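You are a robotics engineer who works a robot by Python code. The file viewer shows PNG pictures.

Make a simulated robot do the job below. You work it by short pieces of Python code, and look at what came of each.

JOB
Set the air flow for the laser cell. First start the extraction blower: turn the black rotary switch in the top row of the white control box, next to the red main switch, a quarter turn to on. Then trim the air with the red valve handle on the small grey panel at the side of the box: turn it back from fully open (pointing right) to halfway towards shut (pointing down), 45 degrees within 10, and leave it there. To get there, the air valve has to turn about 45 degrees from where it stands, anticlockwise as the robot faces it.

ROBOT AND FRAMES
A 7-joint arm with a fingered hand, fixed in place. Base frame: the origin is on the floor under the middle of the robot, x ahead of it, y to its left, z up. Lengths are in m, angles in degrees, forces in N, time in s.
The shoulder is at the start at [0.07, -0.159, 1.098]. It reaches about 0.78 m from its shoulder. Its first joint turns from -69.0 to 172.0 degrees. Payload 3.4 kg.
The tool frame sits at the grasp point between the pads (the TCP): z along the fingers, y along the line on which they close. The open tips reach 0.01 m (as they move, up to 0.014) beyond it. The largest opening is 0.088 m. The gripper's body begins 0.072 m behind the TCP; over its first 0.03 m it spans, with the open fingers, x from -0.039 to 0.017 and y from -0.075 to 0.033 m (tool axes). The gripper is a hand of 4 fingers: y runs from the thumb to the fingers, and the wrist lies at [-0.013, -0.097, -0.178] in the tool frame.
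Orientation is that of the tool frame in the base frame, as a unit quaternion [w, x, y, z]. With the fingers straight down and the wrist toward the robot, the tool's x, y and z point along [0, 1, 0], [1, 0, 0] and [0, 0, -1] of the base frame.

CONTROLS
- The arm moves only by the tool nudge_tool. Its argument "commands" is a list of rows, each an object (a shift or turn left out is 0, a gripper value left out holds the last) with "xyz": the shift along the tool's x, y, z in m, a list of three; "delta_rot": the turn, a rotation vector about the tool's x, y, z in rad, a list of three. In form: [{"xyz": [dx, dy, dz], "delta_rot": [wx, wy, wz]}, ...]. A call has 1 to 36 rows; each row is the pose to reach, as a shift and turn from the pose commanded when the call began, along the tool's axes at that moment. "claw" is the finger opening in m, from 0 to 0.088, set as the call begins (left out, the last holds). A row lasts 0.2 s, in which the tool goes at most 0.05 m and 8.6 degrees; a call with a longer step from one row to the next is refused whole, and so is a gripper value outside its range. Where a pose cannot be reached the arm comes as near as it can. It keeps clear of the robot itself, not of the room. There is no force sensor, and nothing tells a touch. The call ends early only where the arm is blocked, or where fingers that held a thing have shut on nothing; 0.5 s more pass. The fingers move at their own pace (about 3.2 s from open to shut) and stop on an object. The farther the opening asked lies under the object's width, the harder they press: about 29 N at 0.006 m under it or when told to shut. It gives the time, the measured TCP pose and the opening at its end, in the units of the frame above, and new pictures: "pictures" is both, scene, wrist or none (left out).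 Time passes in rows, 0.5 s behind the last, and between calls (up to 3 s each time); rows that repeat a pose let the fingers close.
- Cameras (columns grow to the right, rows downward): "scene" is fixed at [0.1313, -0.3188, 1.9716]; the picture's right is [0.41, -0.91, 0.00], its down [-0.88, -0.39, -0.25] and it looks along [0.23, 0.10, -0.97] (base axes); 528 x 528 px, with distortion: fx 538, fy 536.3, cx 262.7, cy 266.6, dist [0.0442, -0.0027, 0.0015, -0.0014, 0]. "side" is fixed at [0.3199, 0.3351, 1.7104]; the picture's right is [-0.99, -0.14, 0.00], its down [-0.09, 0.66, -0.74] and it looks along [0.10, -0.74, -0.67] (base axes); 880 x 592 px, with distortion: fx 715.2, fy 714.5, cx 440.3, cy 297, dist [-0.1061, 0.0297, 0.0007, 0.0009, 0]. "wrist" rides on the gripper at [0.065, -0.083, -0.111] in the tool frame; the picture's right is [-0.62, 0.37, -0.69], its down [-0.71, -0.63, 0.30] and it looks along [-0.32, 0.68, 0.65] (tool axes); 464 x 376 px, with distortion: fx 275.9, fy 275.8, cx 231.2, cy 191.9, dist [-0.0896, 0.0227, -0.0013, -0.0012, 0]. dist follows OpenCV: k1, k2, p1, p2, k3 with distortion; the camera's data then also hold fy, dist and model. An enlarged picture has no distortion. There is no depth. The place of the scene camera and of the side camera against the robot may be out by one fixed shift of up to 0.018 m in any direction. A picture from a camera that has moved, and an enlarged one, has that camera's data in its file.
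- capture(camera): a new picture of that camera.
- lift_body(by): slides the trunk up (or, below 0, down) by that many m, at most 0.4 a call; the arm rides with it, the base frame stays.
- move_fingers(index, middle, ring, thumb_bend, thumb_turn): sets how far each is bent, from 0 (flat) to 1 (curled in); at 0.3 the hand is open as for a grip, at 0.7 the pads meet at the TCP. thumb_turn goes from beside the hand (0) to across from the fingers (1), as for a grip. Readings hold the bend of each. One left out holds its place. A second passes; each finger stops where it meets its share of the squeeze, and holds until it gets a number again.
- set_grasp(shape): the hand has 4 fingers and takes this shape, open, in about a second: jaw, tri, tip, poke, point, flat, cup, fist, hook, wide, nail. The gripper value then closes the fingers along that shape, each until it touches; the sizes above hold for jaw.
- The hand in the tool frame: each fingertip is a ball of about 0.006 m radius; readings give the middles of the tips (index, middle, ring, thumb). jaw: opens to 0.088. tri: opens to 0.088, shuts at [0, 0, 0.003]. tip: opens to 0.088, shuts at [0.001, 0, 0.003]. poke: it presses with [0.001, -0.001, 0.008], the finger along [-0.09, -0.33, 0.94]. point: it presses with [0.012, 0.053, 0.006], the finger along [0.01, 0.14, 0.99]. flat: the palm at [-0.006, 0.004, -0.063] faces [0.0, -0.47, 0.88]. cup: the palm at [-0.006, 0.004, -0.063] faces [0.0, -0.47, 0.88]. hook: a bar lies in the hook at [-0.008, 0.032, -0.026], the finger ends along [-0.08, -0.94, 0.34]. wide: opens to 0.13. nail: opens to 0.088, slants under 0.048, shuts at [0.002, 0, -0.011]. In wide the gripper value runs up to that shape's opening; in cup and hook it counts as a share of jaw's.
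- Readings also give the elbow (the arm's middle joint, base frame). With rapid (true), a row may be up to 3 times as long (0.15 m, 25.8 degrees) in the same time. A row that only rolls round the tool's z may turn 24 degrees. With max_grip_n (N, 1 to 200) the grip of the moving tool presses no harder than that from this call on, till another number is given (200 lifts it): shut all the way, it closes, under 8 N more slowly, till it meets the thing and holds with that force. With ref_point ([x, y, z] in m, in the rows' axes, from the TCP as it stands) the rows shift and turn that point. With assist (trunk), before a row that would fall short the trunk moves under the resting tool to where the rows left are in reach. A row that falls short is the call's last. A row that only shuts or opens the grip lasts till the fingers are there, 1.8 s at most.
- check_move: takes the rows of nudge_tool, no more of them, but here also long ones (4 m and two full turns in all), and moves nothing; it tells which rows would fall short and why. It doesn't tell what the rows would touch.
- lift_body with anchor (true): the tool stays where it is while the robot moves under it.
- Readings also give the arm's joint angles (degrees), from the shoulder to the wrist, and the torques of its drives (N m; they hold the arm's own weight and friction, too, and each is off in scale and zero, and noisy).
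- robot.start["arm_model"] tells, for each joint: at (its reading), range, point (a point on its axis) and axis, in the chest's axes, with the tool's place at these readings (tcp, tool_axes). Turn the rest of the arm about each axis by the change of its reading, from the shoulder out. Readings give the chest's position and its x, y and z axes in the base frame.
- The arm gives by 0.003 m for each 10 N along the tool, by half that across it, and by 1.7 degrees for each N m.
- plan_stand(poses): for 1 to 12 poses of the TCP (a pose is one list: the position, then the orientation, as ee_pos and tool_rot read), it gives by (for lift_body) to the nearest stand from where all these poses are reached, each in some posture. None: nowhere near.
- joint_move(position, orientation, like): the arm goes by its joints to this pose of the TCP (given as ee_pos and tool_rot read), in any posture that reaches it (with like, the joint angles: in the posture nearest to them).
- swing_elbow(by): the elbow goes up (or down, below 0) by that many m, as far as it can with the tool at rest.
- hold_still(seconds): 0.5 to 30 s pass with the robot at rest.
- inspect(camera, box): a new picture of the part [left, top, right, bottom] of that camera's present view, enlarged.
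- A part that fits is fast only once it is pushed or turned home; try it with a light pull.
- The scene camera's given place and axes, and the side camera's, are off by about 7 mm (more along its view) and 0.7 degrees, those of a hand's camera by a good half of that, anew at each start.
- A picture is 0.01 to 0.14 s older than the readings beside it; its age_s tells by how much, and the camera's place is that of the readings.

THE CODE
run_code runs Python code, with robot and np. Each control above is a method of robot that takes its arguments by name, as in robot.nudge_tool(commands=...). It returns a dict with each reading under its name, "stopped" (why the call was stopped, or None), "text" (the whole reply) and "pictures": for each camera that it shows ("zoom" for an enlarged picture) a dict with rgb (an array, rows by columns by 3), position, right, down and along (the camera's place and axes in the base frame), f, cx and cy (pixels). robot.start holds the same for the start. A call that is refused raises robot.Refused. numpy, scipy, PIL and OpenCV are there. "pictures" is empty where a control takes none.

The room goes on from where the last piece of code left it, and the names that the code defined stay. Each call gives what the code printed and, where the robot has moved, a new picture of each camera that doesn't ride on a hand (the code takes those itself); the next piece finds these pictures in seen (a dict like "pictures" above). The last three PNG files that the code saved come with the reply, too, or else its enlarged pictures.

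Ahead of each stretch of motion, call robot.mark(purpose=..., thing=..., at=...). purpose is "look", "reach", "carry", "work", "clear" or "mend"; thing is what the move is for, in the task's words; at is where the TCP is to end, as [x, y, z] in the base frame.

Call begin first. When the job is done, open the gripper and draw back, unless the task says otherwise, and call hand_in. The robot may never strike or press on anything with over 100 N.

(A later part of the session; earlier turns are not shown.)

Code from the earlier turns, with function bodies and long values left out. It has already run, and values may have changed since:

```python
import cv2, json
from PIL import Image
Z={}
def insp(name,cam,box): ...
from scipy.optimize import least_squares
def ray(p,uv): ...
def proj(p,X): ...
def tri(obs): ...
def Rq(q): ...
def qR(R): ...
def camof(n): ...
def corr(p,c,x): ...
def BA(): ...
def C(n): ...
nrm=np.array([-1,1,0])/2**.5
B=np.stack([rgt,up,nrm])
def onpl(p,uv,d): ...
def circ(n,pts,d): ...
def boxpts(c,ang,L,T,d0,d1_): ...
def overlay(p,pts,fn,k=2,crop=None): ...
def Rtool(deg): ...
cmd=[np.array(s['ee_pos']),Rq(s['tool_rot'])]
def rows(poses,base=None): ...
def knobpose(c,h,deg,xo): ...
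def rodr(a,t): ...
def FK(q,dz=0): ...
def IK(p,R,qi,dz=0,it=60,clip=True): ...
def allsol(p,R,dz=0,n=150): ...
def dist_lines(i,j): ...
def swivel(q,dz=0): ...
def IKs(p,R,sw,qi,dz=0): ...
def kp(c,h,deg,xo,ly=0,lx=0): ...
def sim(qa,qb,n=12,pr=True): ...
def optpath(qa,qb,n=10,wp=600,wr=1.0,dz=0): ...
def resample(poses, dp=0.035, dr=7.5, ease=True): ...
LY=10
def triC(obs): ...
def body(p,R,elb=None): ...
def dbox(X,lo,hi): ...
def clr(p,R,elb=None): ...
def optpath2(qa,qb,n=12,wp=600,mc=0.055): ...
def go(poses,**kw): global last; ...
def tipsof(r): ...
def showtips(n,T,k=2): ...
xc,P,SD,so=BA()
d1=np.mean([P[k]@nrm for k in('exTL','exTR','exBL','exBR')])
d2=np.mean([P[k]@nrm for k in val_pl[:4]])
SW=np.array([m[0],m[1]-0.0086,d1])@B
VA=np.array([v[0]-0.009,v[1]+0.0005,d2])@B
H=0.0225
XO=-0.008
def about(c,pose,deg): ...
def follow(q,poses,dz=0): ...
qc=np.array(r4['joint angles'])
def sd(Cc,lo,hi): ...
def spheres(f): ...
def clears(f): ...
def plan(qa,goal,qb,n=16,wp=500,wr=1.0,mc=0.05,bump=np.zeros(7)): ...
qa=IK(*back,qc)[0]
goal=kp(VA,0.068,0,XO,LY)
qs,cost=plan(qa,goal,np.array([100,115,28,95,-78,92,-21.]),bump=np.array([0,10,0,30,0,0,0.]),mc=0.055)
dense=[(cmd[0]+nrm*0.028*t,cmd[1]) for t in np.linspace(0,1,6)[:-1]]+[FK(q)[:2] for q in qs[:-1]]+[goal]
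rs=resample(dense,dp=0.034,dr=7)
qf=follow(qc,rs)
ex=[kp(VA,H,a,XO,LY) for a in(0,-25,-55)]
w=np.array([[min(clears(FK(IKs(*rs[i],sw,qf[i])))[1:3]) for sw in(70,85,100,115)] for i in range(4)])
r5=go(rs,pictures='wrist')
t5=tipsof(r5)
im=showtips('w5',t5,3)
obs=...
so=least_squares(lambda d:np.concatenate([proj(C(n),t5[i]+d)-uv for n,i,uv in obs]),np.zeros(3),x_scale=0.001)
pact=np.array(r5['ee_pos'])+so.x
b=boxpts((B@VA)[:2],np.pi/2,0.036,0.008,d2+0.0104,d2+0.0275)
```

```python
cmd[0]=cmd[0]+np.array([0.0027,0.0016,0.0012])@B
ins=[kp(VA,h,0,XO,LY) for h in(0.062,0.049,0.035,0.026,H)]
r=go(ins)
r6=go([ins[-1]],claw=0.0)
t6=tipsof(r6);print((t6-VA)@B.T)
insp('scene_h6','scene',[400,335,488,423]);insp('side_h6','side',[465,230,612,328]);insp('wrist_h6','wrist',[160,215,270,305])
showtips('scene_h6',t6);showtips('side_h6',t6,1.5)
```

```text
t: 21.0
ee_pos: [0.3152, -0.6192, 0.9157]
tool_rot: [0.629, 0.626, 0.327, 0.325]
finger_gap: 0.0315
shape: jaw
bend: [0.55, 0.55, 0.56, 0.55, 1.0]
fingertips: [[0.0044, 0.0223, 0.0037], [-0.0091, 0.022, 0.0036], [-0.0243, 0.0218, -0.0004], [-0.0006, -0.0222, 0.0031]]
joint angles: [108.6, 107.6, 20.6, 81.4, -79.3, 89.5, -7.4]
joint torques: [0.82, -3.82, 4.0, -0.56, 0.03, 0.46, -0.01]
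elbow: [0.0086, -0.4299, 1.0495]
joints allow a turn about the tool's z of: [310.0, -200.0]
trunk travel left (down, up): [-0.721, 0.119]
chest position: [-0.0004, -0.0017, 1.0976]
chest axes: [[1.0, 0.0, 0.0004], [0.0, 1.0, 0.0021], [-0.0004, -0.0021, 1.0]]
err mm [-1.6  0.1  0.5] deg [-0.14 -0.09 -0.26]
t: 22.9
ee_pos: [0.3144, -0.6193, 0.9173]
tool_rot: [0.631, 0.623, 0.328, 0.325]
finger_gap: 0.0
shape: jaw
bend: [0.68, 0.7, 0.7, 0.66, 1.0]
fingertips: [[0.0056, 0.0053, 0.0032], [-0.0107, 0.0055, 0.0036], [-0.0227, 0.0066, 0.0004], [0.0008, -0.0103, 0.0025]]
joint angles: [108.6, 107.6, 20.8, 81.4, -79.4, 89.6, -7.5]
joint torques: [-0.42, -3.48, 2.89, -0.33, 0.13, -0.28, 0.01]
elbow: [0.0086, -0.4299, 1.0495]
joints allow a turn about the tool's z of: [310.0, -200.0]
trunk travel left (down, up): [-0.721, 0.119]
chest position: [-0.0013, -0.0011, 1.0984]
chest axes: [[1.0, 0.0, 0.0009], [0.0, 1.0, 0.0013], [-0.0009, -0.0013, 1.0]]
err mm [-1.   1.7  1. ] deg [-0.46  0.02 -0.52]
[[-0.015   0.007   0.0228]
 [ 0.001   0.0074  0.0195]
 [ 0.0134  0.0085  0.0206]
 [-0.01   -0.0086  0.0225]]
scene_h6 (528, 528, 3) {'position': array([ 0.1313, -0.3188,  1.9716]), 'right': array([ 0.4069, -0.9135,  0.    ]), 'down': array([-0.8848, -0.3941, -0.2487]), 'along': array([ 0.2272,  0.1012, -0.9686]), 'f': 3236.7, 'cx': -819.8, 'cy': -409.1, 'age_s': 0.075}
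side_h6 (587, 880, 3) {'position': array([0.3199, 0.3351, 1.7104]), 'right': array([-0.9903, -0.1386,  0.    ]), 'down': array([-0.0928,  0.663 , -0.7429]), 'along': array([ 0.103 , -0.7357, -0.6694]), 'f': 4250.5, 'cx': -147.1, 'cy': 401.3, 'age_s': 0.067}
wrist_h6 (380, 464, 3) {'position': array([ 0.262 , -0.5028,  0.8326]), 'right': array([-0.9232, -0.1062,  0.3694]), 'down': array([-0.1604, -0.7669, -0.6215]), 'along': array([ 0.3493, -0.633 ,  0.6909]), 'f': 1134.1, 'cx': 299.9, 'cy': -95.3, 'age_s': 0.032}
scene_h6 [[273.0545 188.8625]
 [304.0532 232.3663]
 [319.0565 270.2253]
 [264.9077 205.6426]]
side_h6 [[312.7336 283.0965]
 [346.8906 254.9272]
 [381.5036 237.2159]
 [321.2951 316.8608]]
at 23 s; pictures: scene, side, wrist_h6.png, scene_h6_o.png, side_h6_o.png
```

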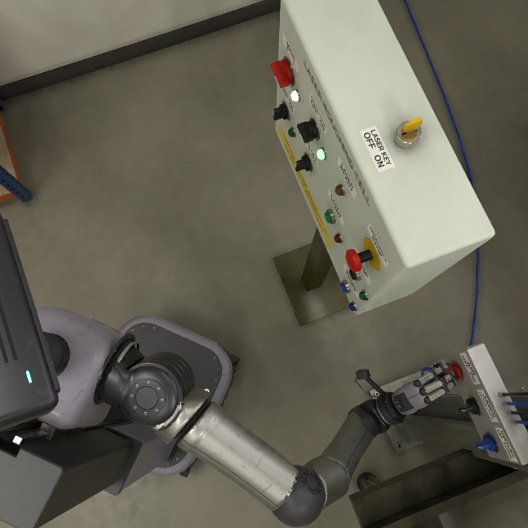

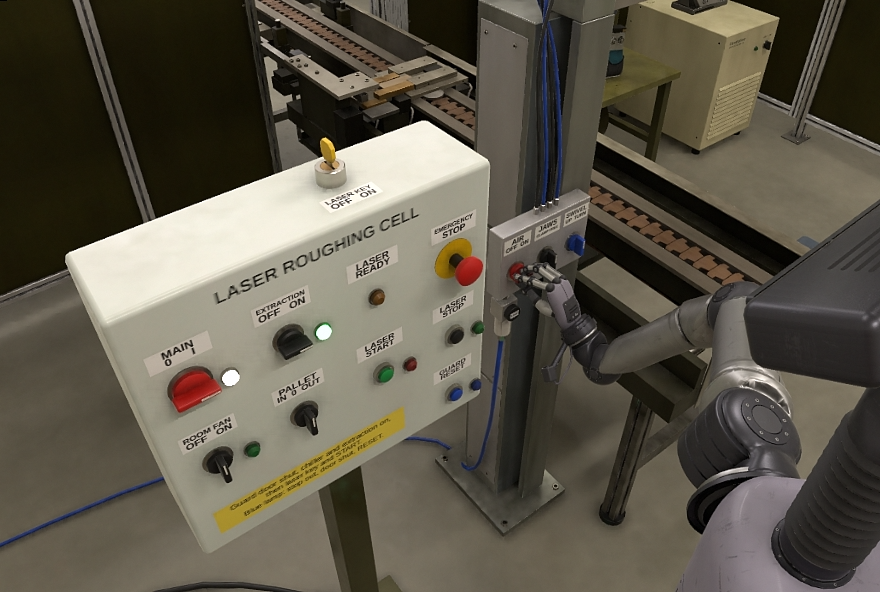

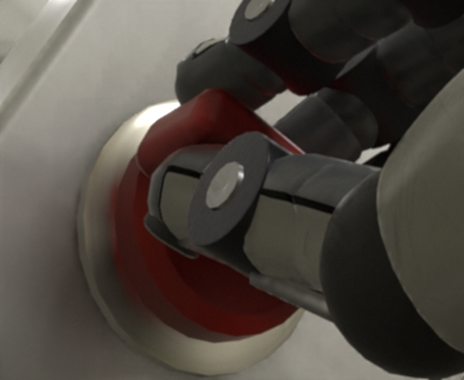

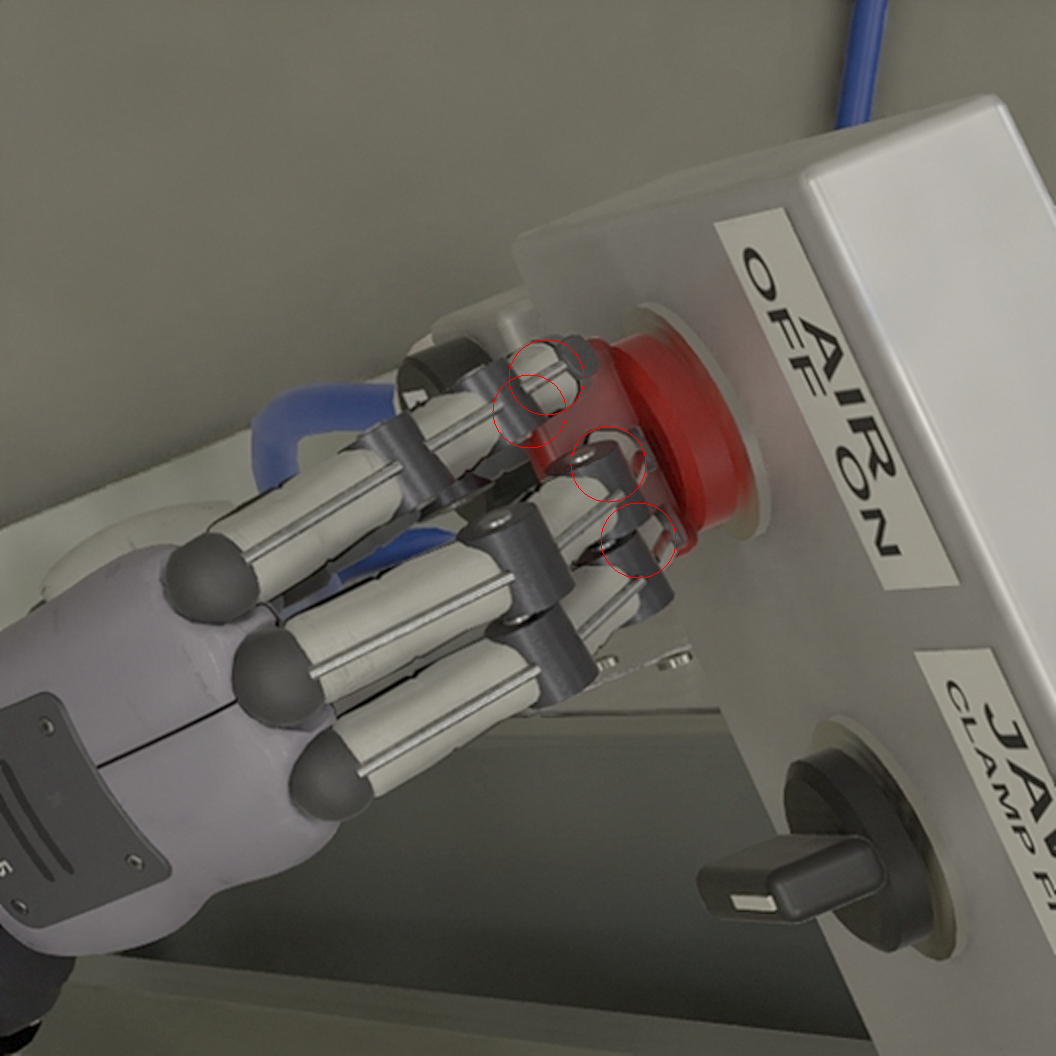

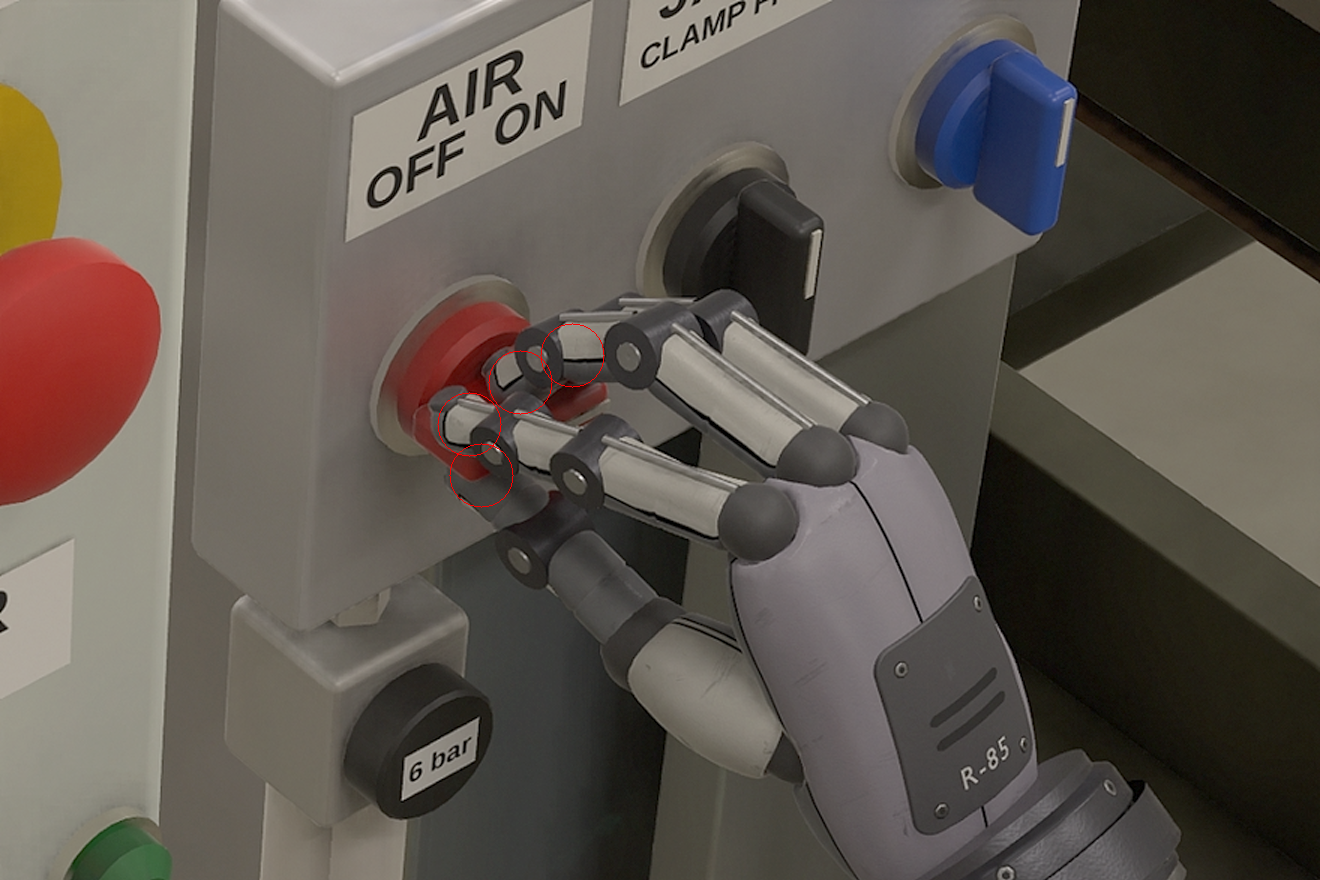

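```python
cmd[0]=cmd[0]+np.array([-0.001,0.001,0])@B
g=tuple(cmd)
trn=resample([about(VA,g,-a) for a in np.linspace(0,47,48)],dr=5.5)
print(len(trn),robot.check_move(commands=rows(trn))['text'])
robot.mark(purpose='work',thing='red air valve handle',at=trn[-1][0].round(4).tolist())
r7=go(trn)
insp('scene_h7','scene',[400,335,488,423]);insp('side_h7','side',[465,230,612,328]);insp('wrist_h7','wrist',[160,215,270,305])
ims=[]
for a in(45,55):
    b=boxpts((B@VA)[:2],np.radians(a),0.036,0.008,d2+0.0104,d2+0.0275)
    ims.append(np.hstack([overlay(C(n),b,None,k) for n,k in(('side_h7',3),('scene_h7',3),('wrist_h7',1.5))]))
Image.fromarray(np.vstack(ims)).save('o7.png')
```

```text
10 every row is in reach
fingertips at the last pose, as now bent (base frame): [[0.322, -0.618, 0.908], [0.315, -0.627, 0.92], [0.309, -0.632, 0.929], [0.31, -0.628, 0.902]]
t: 25.3
ee_pos: [0.3149, -0.6208, 0.9107]
tool_rot: [0.662, 0.49, 0.567, 0.033]
finger_gap: 0.0
shape: jaw
bend: [0.67, 0.7, 0.7, 0.66, 1.0]
fingertips: [[0.0064, 0.0048, 0.004], [-0.0072, 0.0043, 0.0021], [-0.0222, 0.0047, 0.0002], [0.0003, -0.01, 0.0015]]
joint angles: [82.7, 112.5, 47.0, 82.1, -103.6, 71.1, -30.8]
joint torques: [-2.12, 2.79, 3.27, -1.22, 0.18, -0.23, -0.04]
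elbow: [-0.0211, -0.4272, 1.0913]
joints allow a turn about the tool's z of: [350.0, -180.0]
trunk travel left (down, up): [-0.721, 0.119]
chest position: [-0.0011, -0.0012, 1.0984]
chest axes: [[1.0, 0.0, 0.0007], [0.0, 1.0, 0.0014], [-0.0007, -0.0014, 1.0]]
err mm [-1.4  0.9 -0.4] deg [-0.31 -0.09  0.23]
scene_h7 (528, 528, 3) {'position': array([ 0.1313, -0.3188,  1.9716]), 'right': array([ 0.4069, -0.9135,  0.    ]), 'down': array([-0.8848, -0.3941, -0.2487]), 'along': array([ 0.2272,  0.1012, -0.9686]), 'f': 3236.7, 'cx': -819.8, 'cy': -409.1, 'age_s': 0.069}
side_h7 (587, 880, 3) {'position': array([0.3199, 0.3351, 1.7104]), 'right': array([-0.9903, -0.1386,  0.    ]), 'down': array([-0.0928,  0.663 , -0.7429]), 'along': array([ 0.103 , -0.7357, -0.6694]), 'f': 4250.5, 'cx': -147.1, 'cy': 401.3, 'age_s': 0.061}
wrist_h7 (380, 464, 3) {'position': array([ 0.2072, -0.5575,  0.8198]), 'right': array([-0.5762,  0.2428,  0.7804]), 'down': array([-0.3381, -0.9402,  0.0428]), 'along': array([ 0.7441, -0.2392,  0.6238]), 'f': 1134.1, 'cx': 299.9, 'cy': -95.3, 'age_s': 0.026}
at 25 s; pictures: scene, side, side_h7.png, wrist_h7.png, o7.png
```

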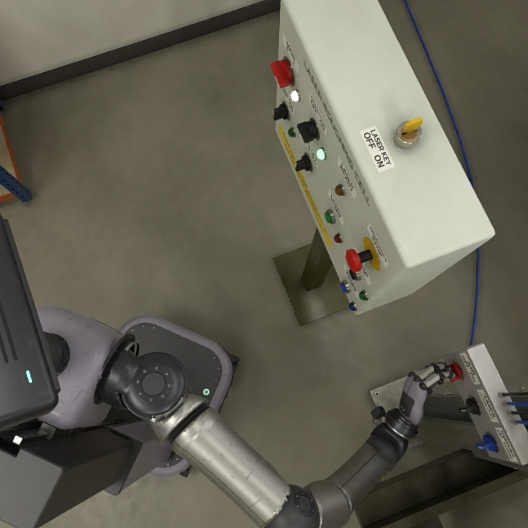

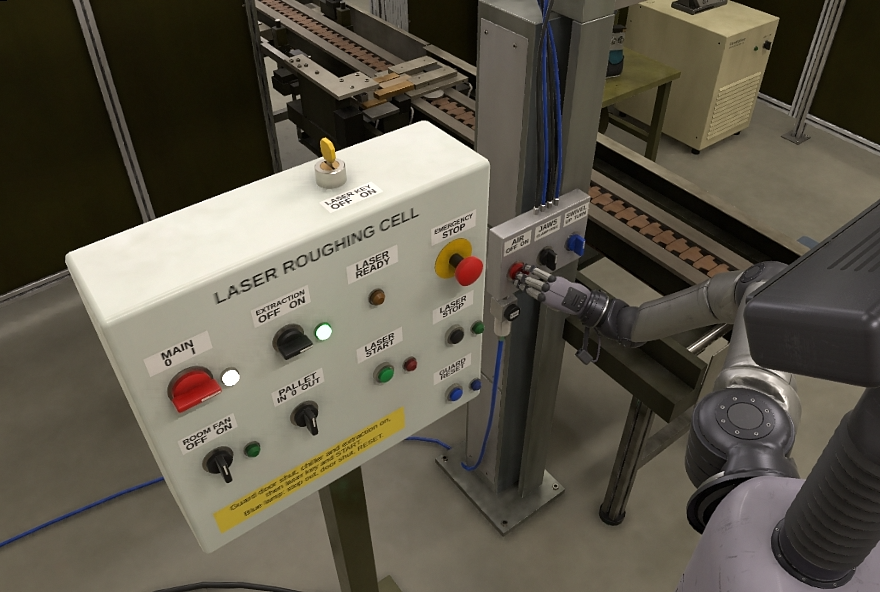

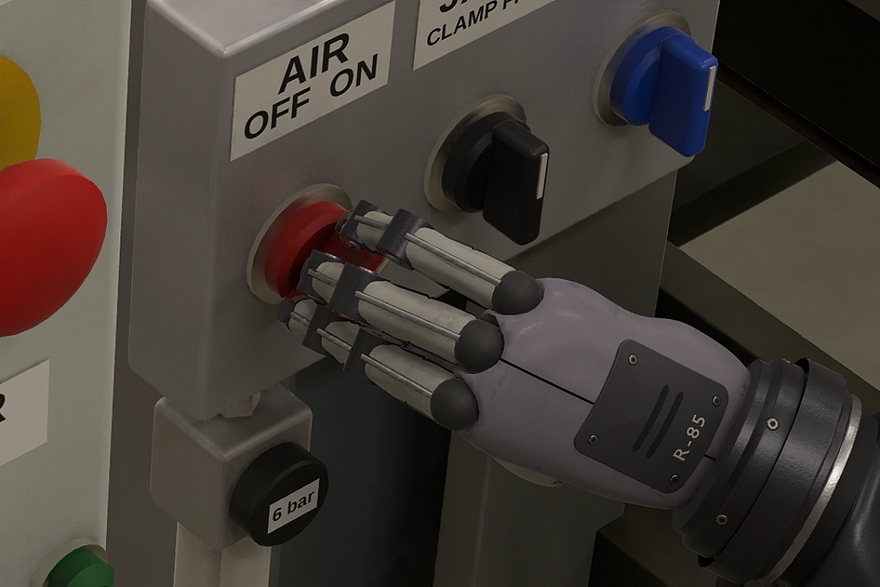

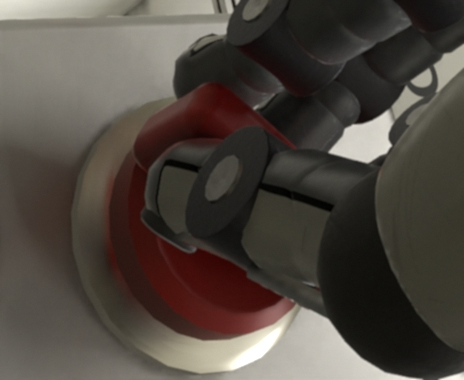

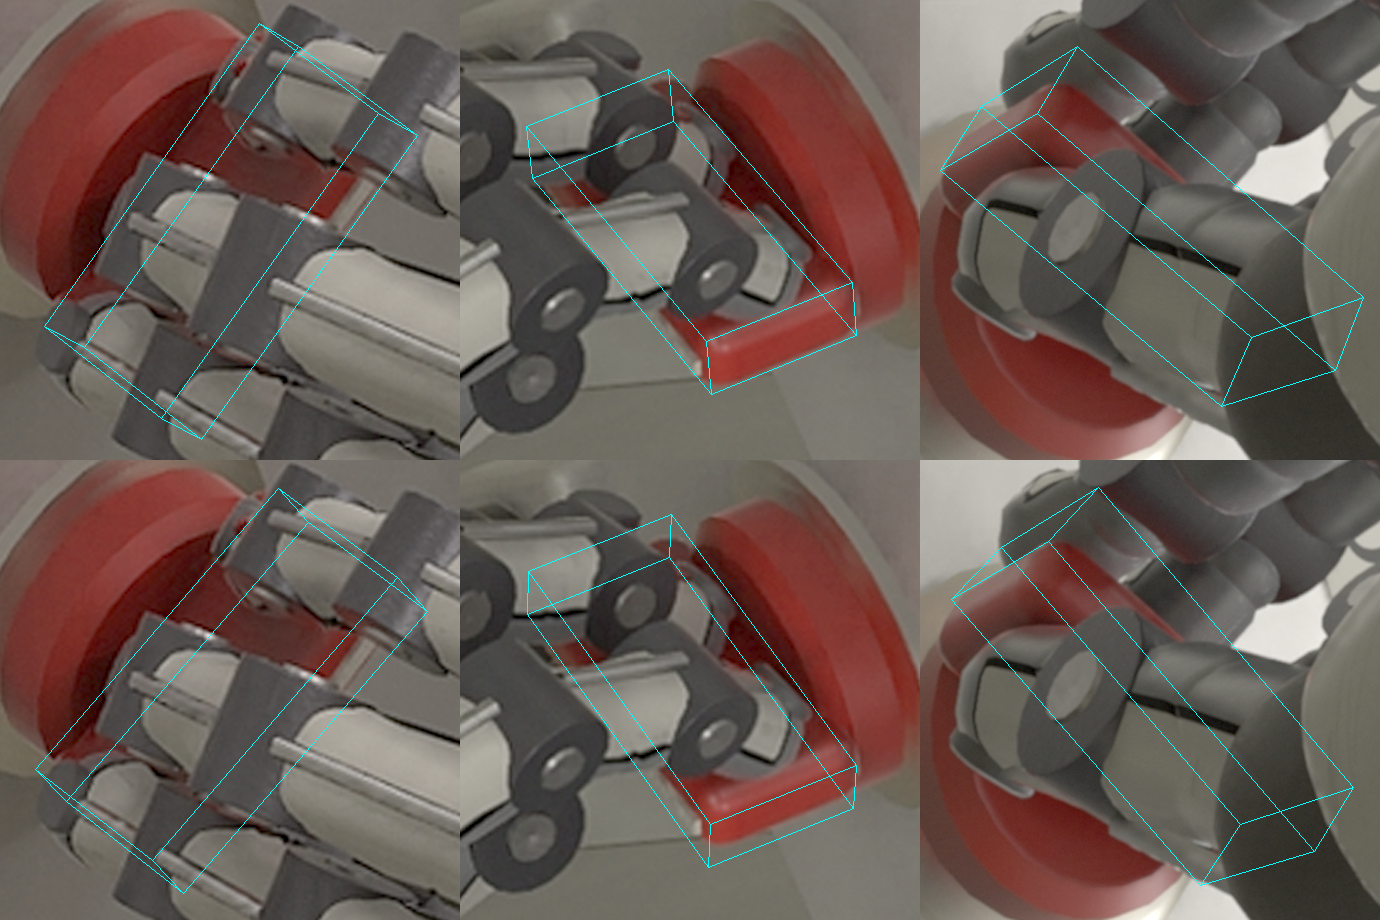

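```python
g=tuple(cmd)
out=[(g[0]+nrm*d,g[1]) for d in(0.008,0.024,0.047,0.072,0.095,0.112,0.12)]
print(robot.check_move(commands=rows(out))['text'])
print([np.round(clears(FK(q)),3) for q in follow(np.array(r7['joint angles']),out)[-1:]])
robot.mark(purpose='clear',thing='red air valve handle',at=out[-1][0].round(4).tolist())
r=go([g],claw=0.032)
r8=go(out,claw=0.07)
insp('side_sw8','side',[230,280,377,378]);insp('scene_h8','scene',[400,335,488,423]);insp('side_h8','side',[465,230,612,328])
b=boxpts((B@VA)[:2],np.radians(45),0.036,0.008,d2+0.0104,d2+0.0275)
b1=boxpts((B@SW)[:2],np.radians(90),0.036,0.008,d1+0.0104,d1+0.0275)
Image.fromarray(np.hstack([overlay(C('side_h8'),b,None,3),overlay(C('scene_h8'),b,None,3),overlay(C('side_sw8'),b1,None,2)])).save('o8.png')
```

```text
every row is in reach
fingertips at the last pose, as now bent (base frame): [[0.237, -0.533, 0.907], [0.231, -0.541, 0.917], [0.224, -0.548, 0.928], [0.226, -0.542, 0.901]]
[array([0.124, 0.238, 0.103, 0.224])]
t: 26.7
ee_pos: [0.3127, -0.6216, 0.9089]
tool_rot: [0.661, 0.488, 0.57, 0.03]
finger_gap: 0.0331
shape: jaw
bend: [0.55, 0.55, 0.55, 0.54, 1.0]
fingertips: [[0.0054, 0.0216, 0.0028], [-0.009, 0.0227, 0.0032], [-0.0229, 0.0221, 0.0001], [0.0004, -0.0236, 0.0026]]
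joint angles: [82.5, 112.6, 47.1, 82.0, -103.9, 70.9, -30.8]
joint torques: [-0.39, 2.25, 4.4, -0.75, 0.21, 0.61, -0.03]
elbow: [-0.0197, -0.4226, 1.0906]
joints allow a turn about the tool's z of: [350.0, -180.0]
trunk travel left (down, up): [-0.721, 0.119]
chest position: [-0.0003, -0.0025, 1.0978]
chest axes: [[1.0, 0.0, 0.0006], [0.0, 1.0, 0.0022], [-0.0006, -0.0022, 1.0]]
err mm [ 0.7 -0.9  0.6] deg [-0.2   0.04 -0.29]
t: 29.2
ee_pos: [0.2292, -0.5361, 0.908]
tool_rot: [0.661, 0.488, 0.57, 0.03]
finger_gap: 0.0692
shape: jaw
bend: [0.38, 0.38, 0.38, 0.39, 0.99]
fingertips: [[0.005, 0.0409, 0.0025], [-0.0089, 0.0411, 0.0047], [-0.0225, 0.0409, -0.0002], [-0.0003, -0.0423, 0.0023]]
joint angles: [76.0, 130.1, 44.9, 104.2, -111.3, 75.5, -40.2]
joint torques: [-3.23, 2.51, 3.82, 0.0, 0.14, 0.71, 0.03]
elbow: [-0.0975, -0.3876, 1.1217]
joints allow a turn about the tool's z of: [360.0, -160.0]
trunk travel left (down, up): [-0.721, 0.119]
chest position: [-0.0011, -0.0019, 1.0989]
chest axes: [[1.0, 0.0, 0.0009], [0.0, 1.0, 0.0019], [-0.0009, -0.0019, 1.0]]
err mm [-0.7 -1.8  0.1] deg [-0.2   0.04 -0.29]
side_sw8 (587, 880, 3) {'position': array([0.3199, 0.3351, 1.7104]), 'right': array([-0.9903, -0.1386,  0.    ]), 'down': array([-0.0928,  0.663 , -0.7429]), 'along': array([ 0.103 , -0.7357, -0.6694]), 'f': 4213.9, 'cx': 1253.1, 'cy': 102.6, 'age_s': 0.086}
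scene_h8 (528, 528, 3) {'position': array([ 0.1313, -0.3188,  1.9716]), 'right': array([ 0.4069, -0.9135,  0.    ]), 'down': array([-0.8848, -0.3941, -0.2487]), 'along': array([ 0.2272,  0.1012, -0.9686]), 'f': 3236.7, 'cx': -819.8, 'cy': -409.1, 'age_s': 0.093}
side_h8 (587, 880, 3) {'position': array([0.3199, 0.3351, 1.7104]), 'right': array([-0.9903, -0.1386,  0.    ]), 'down': array([-0.0928,  0.663 , -0.7429]), 'along': array([ 0.103 , -0.7357, -0.6694]), 'f': 4250.5, 'cx': -147.1, 'cy': 401.3, 'age_s': 0.086}
at 29 s; pictures: scene, side, scene_h8.png, side_h8.png, o8.png
```

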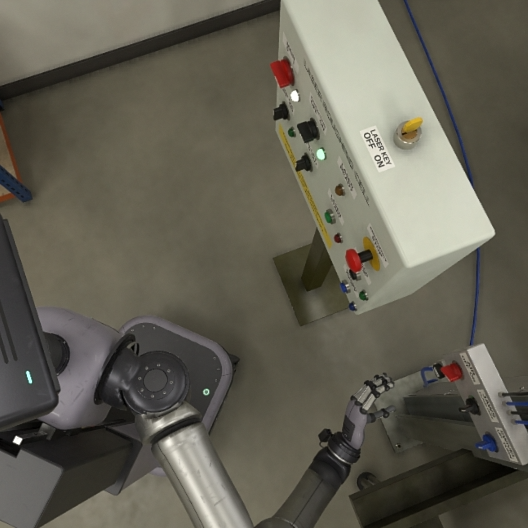

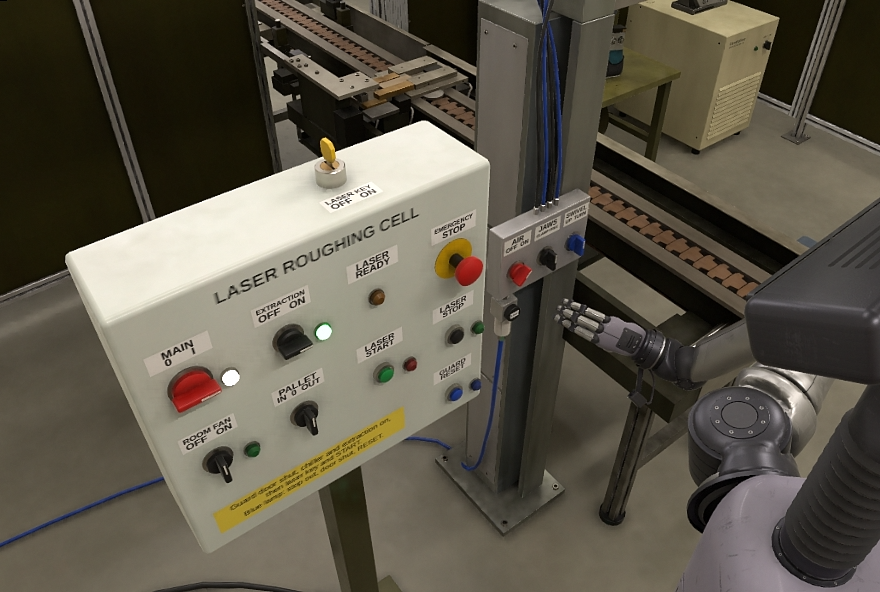

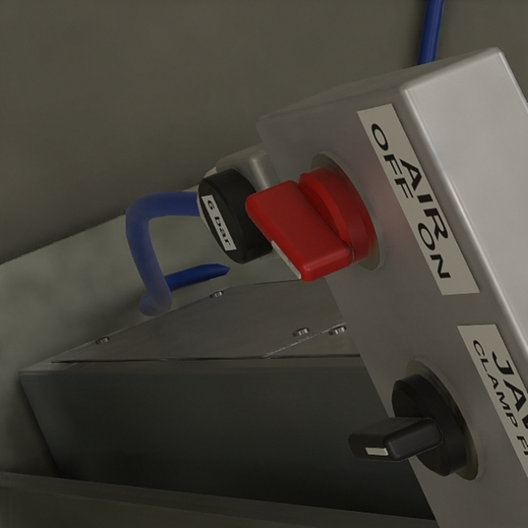

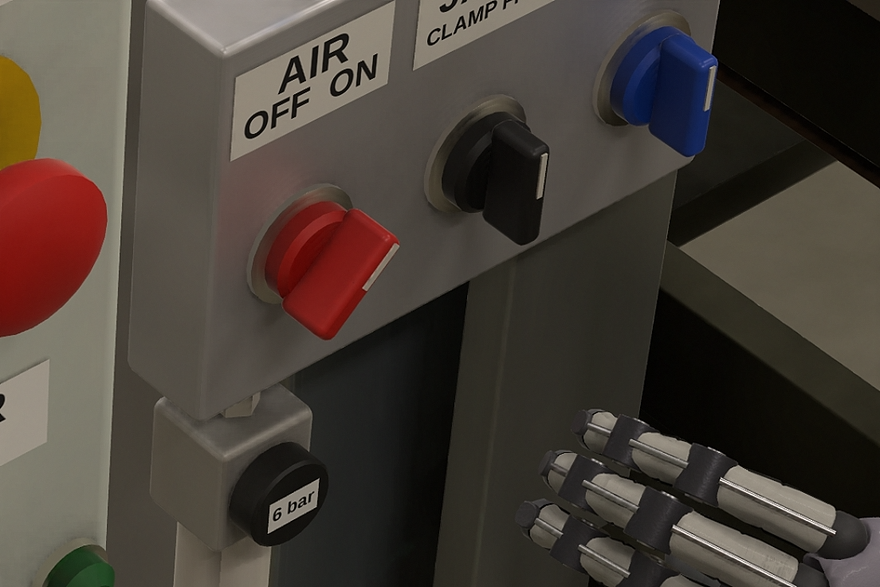

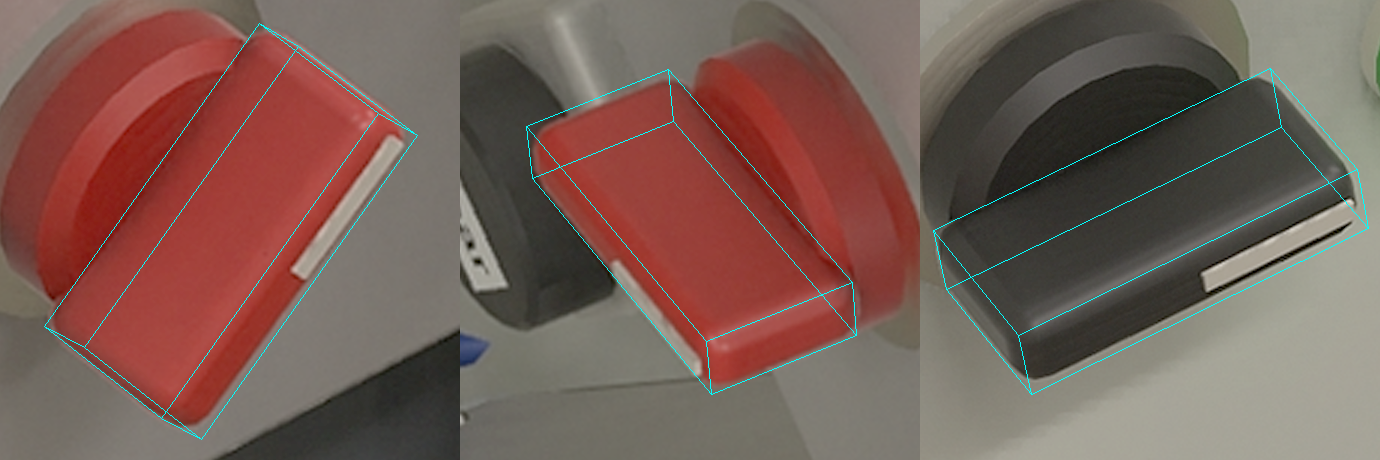

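Request:
hand_in()

```text
Handed in.
```

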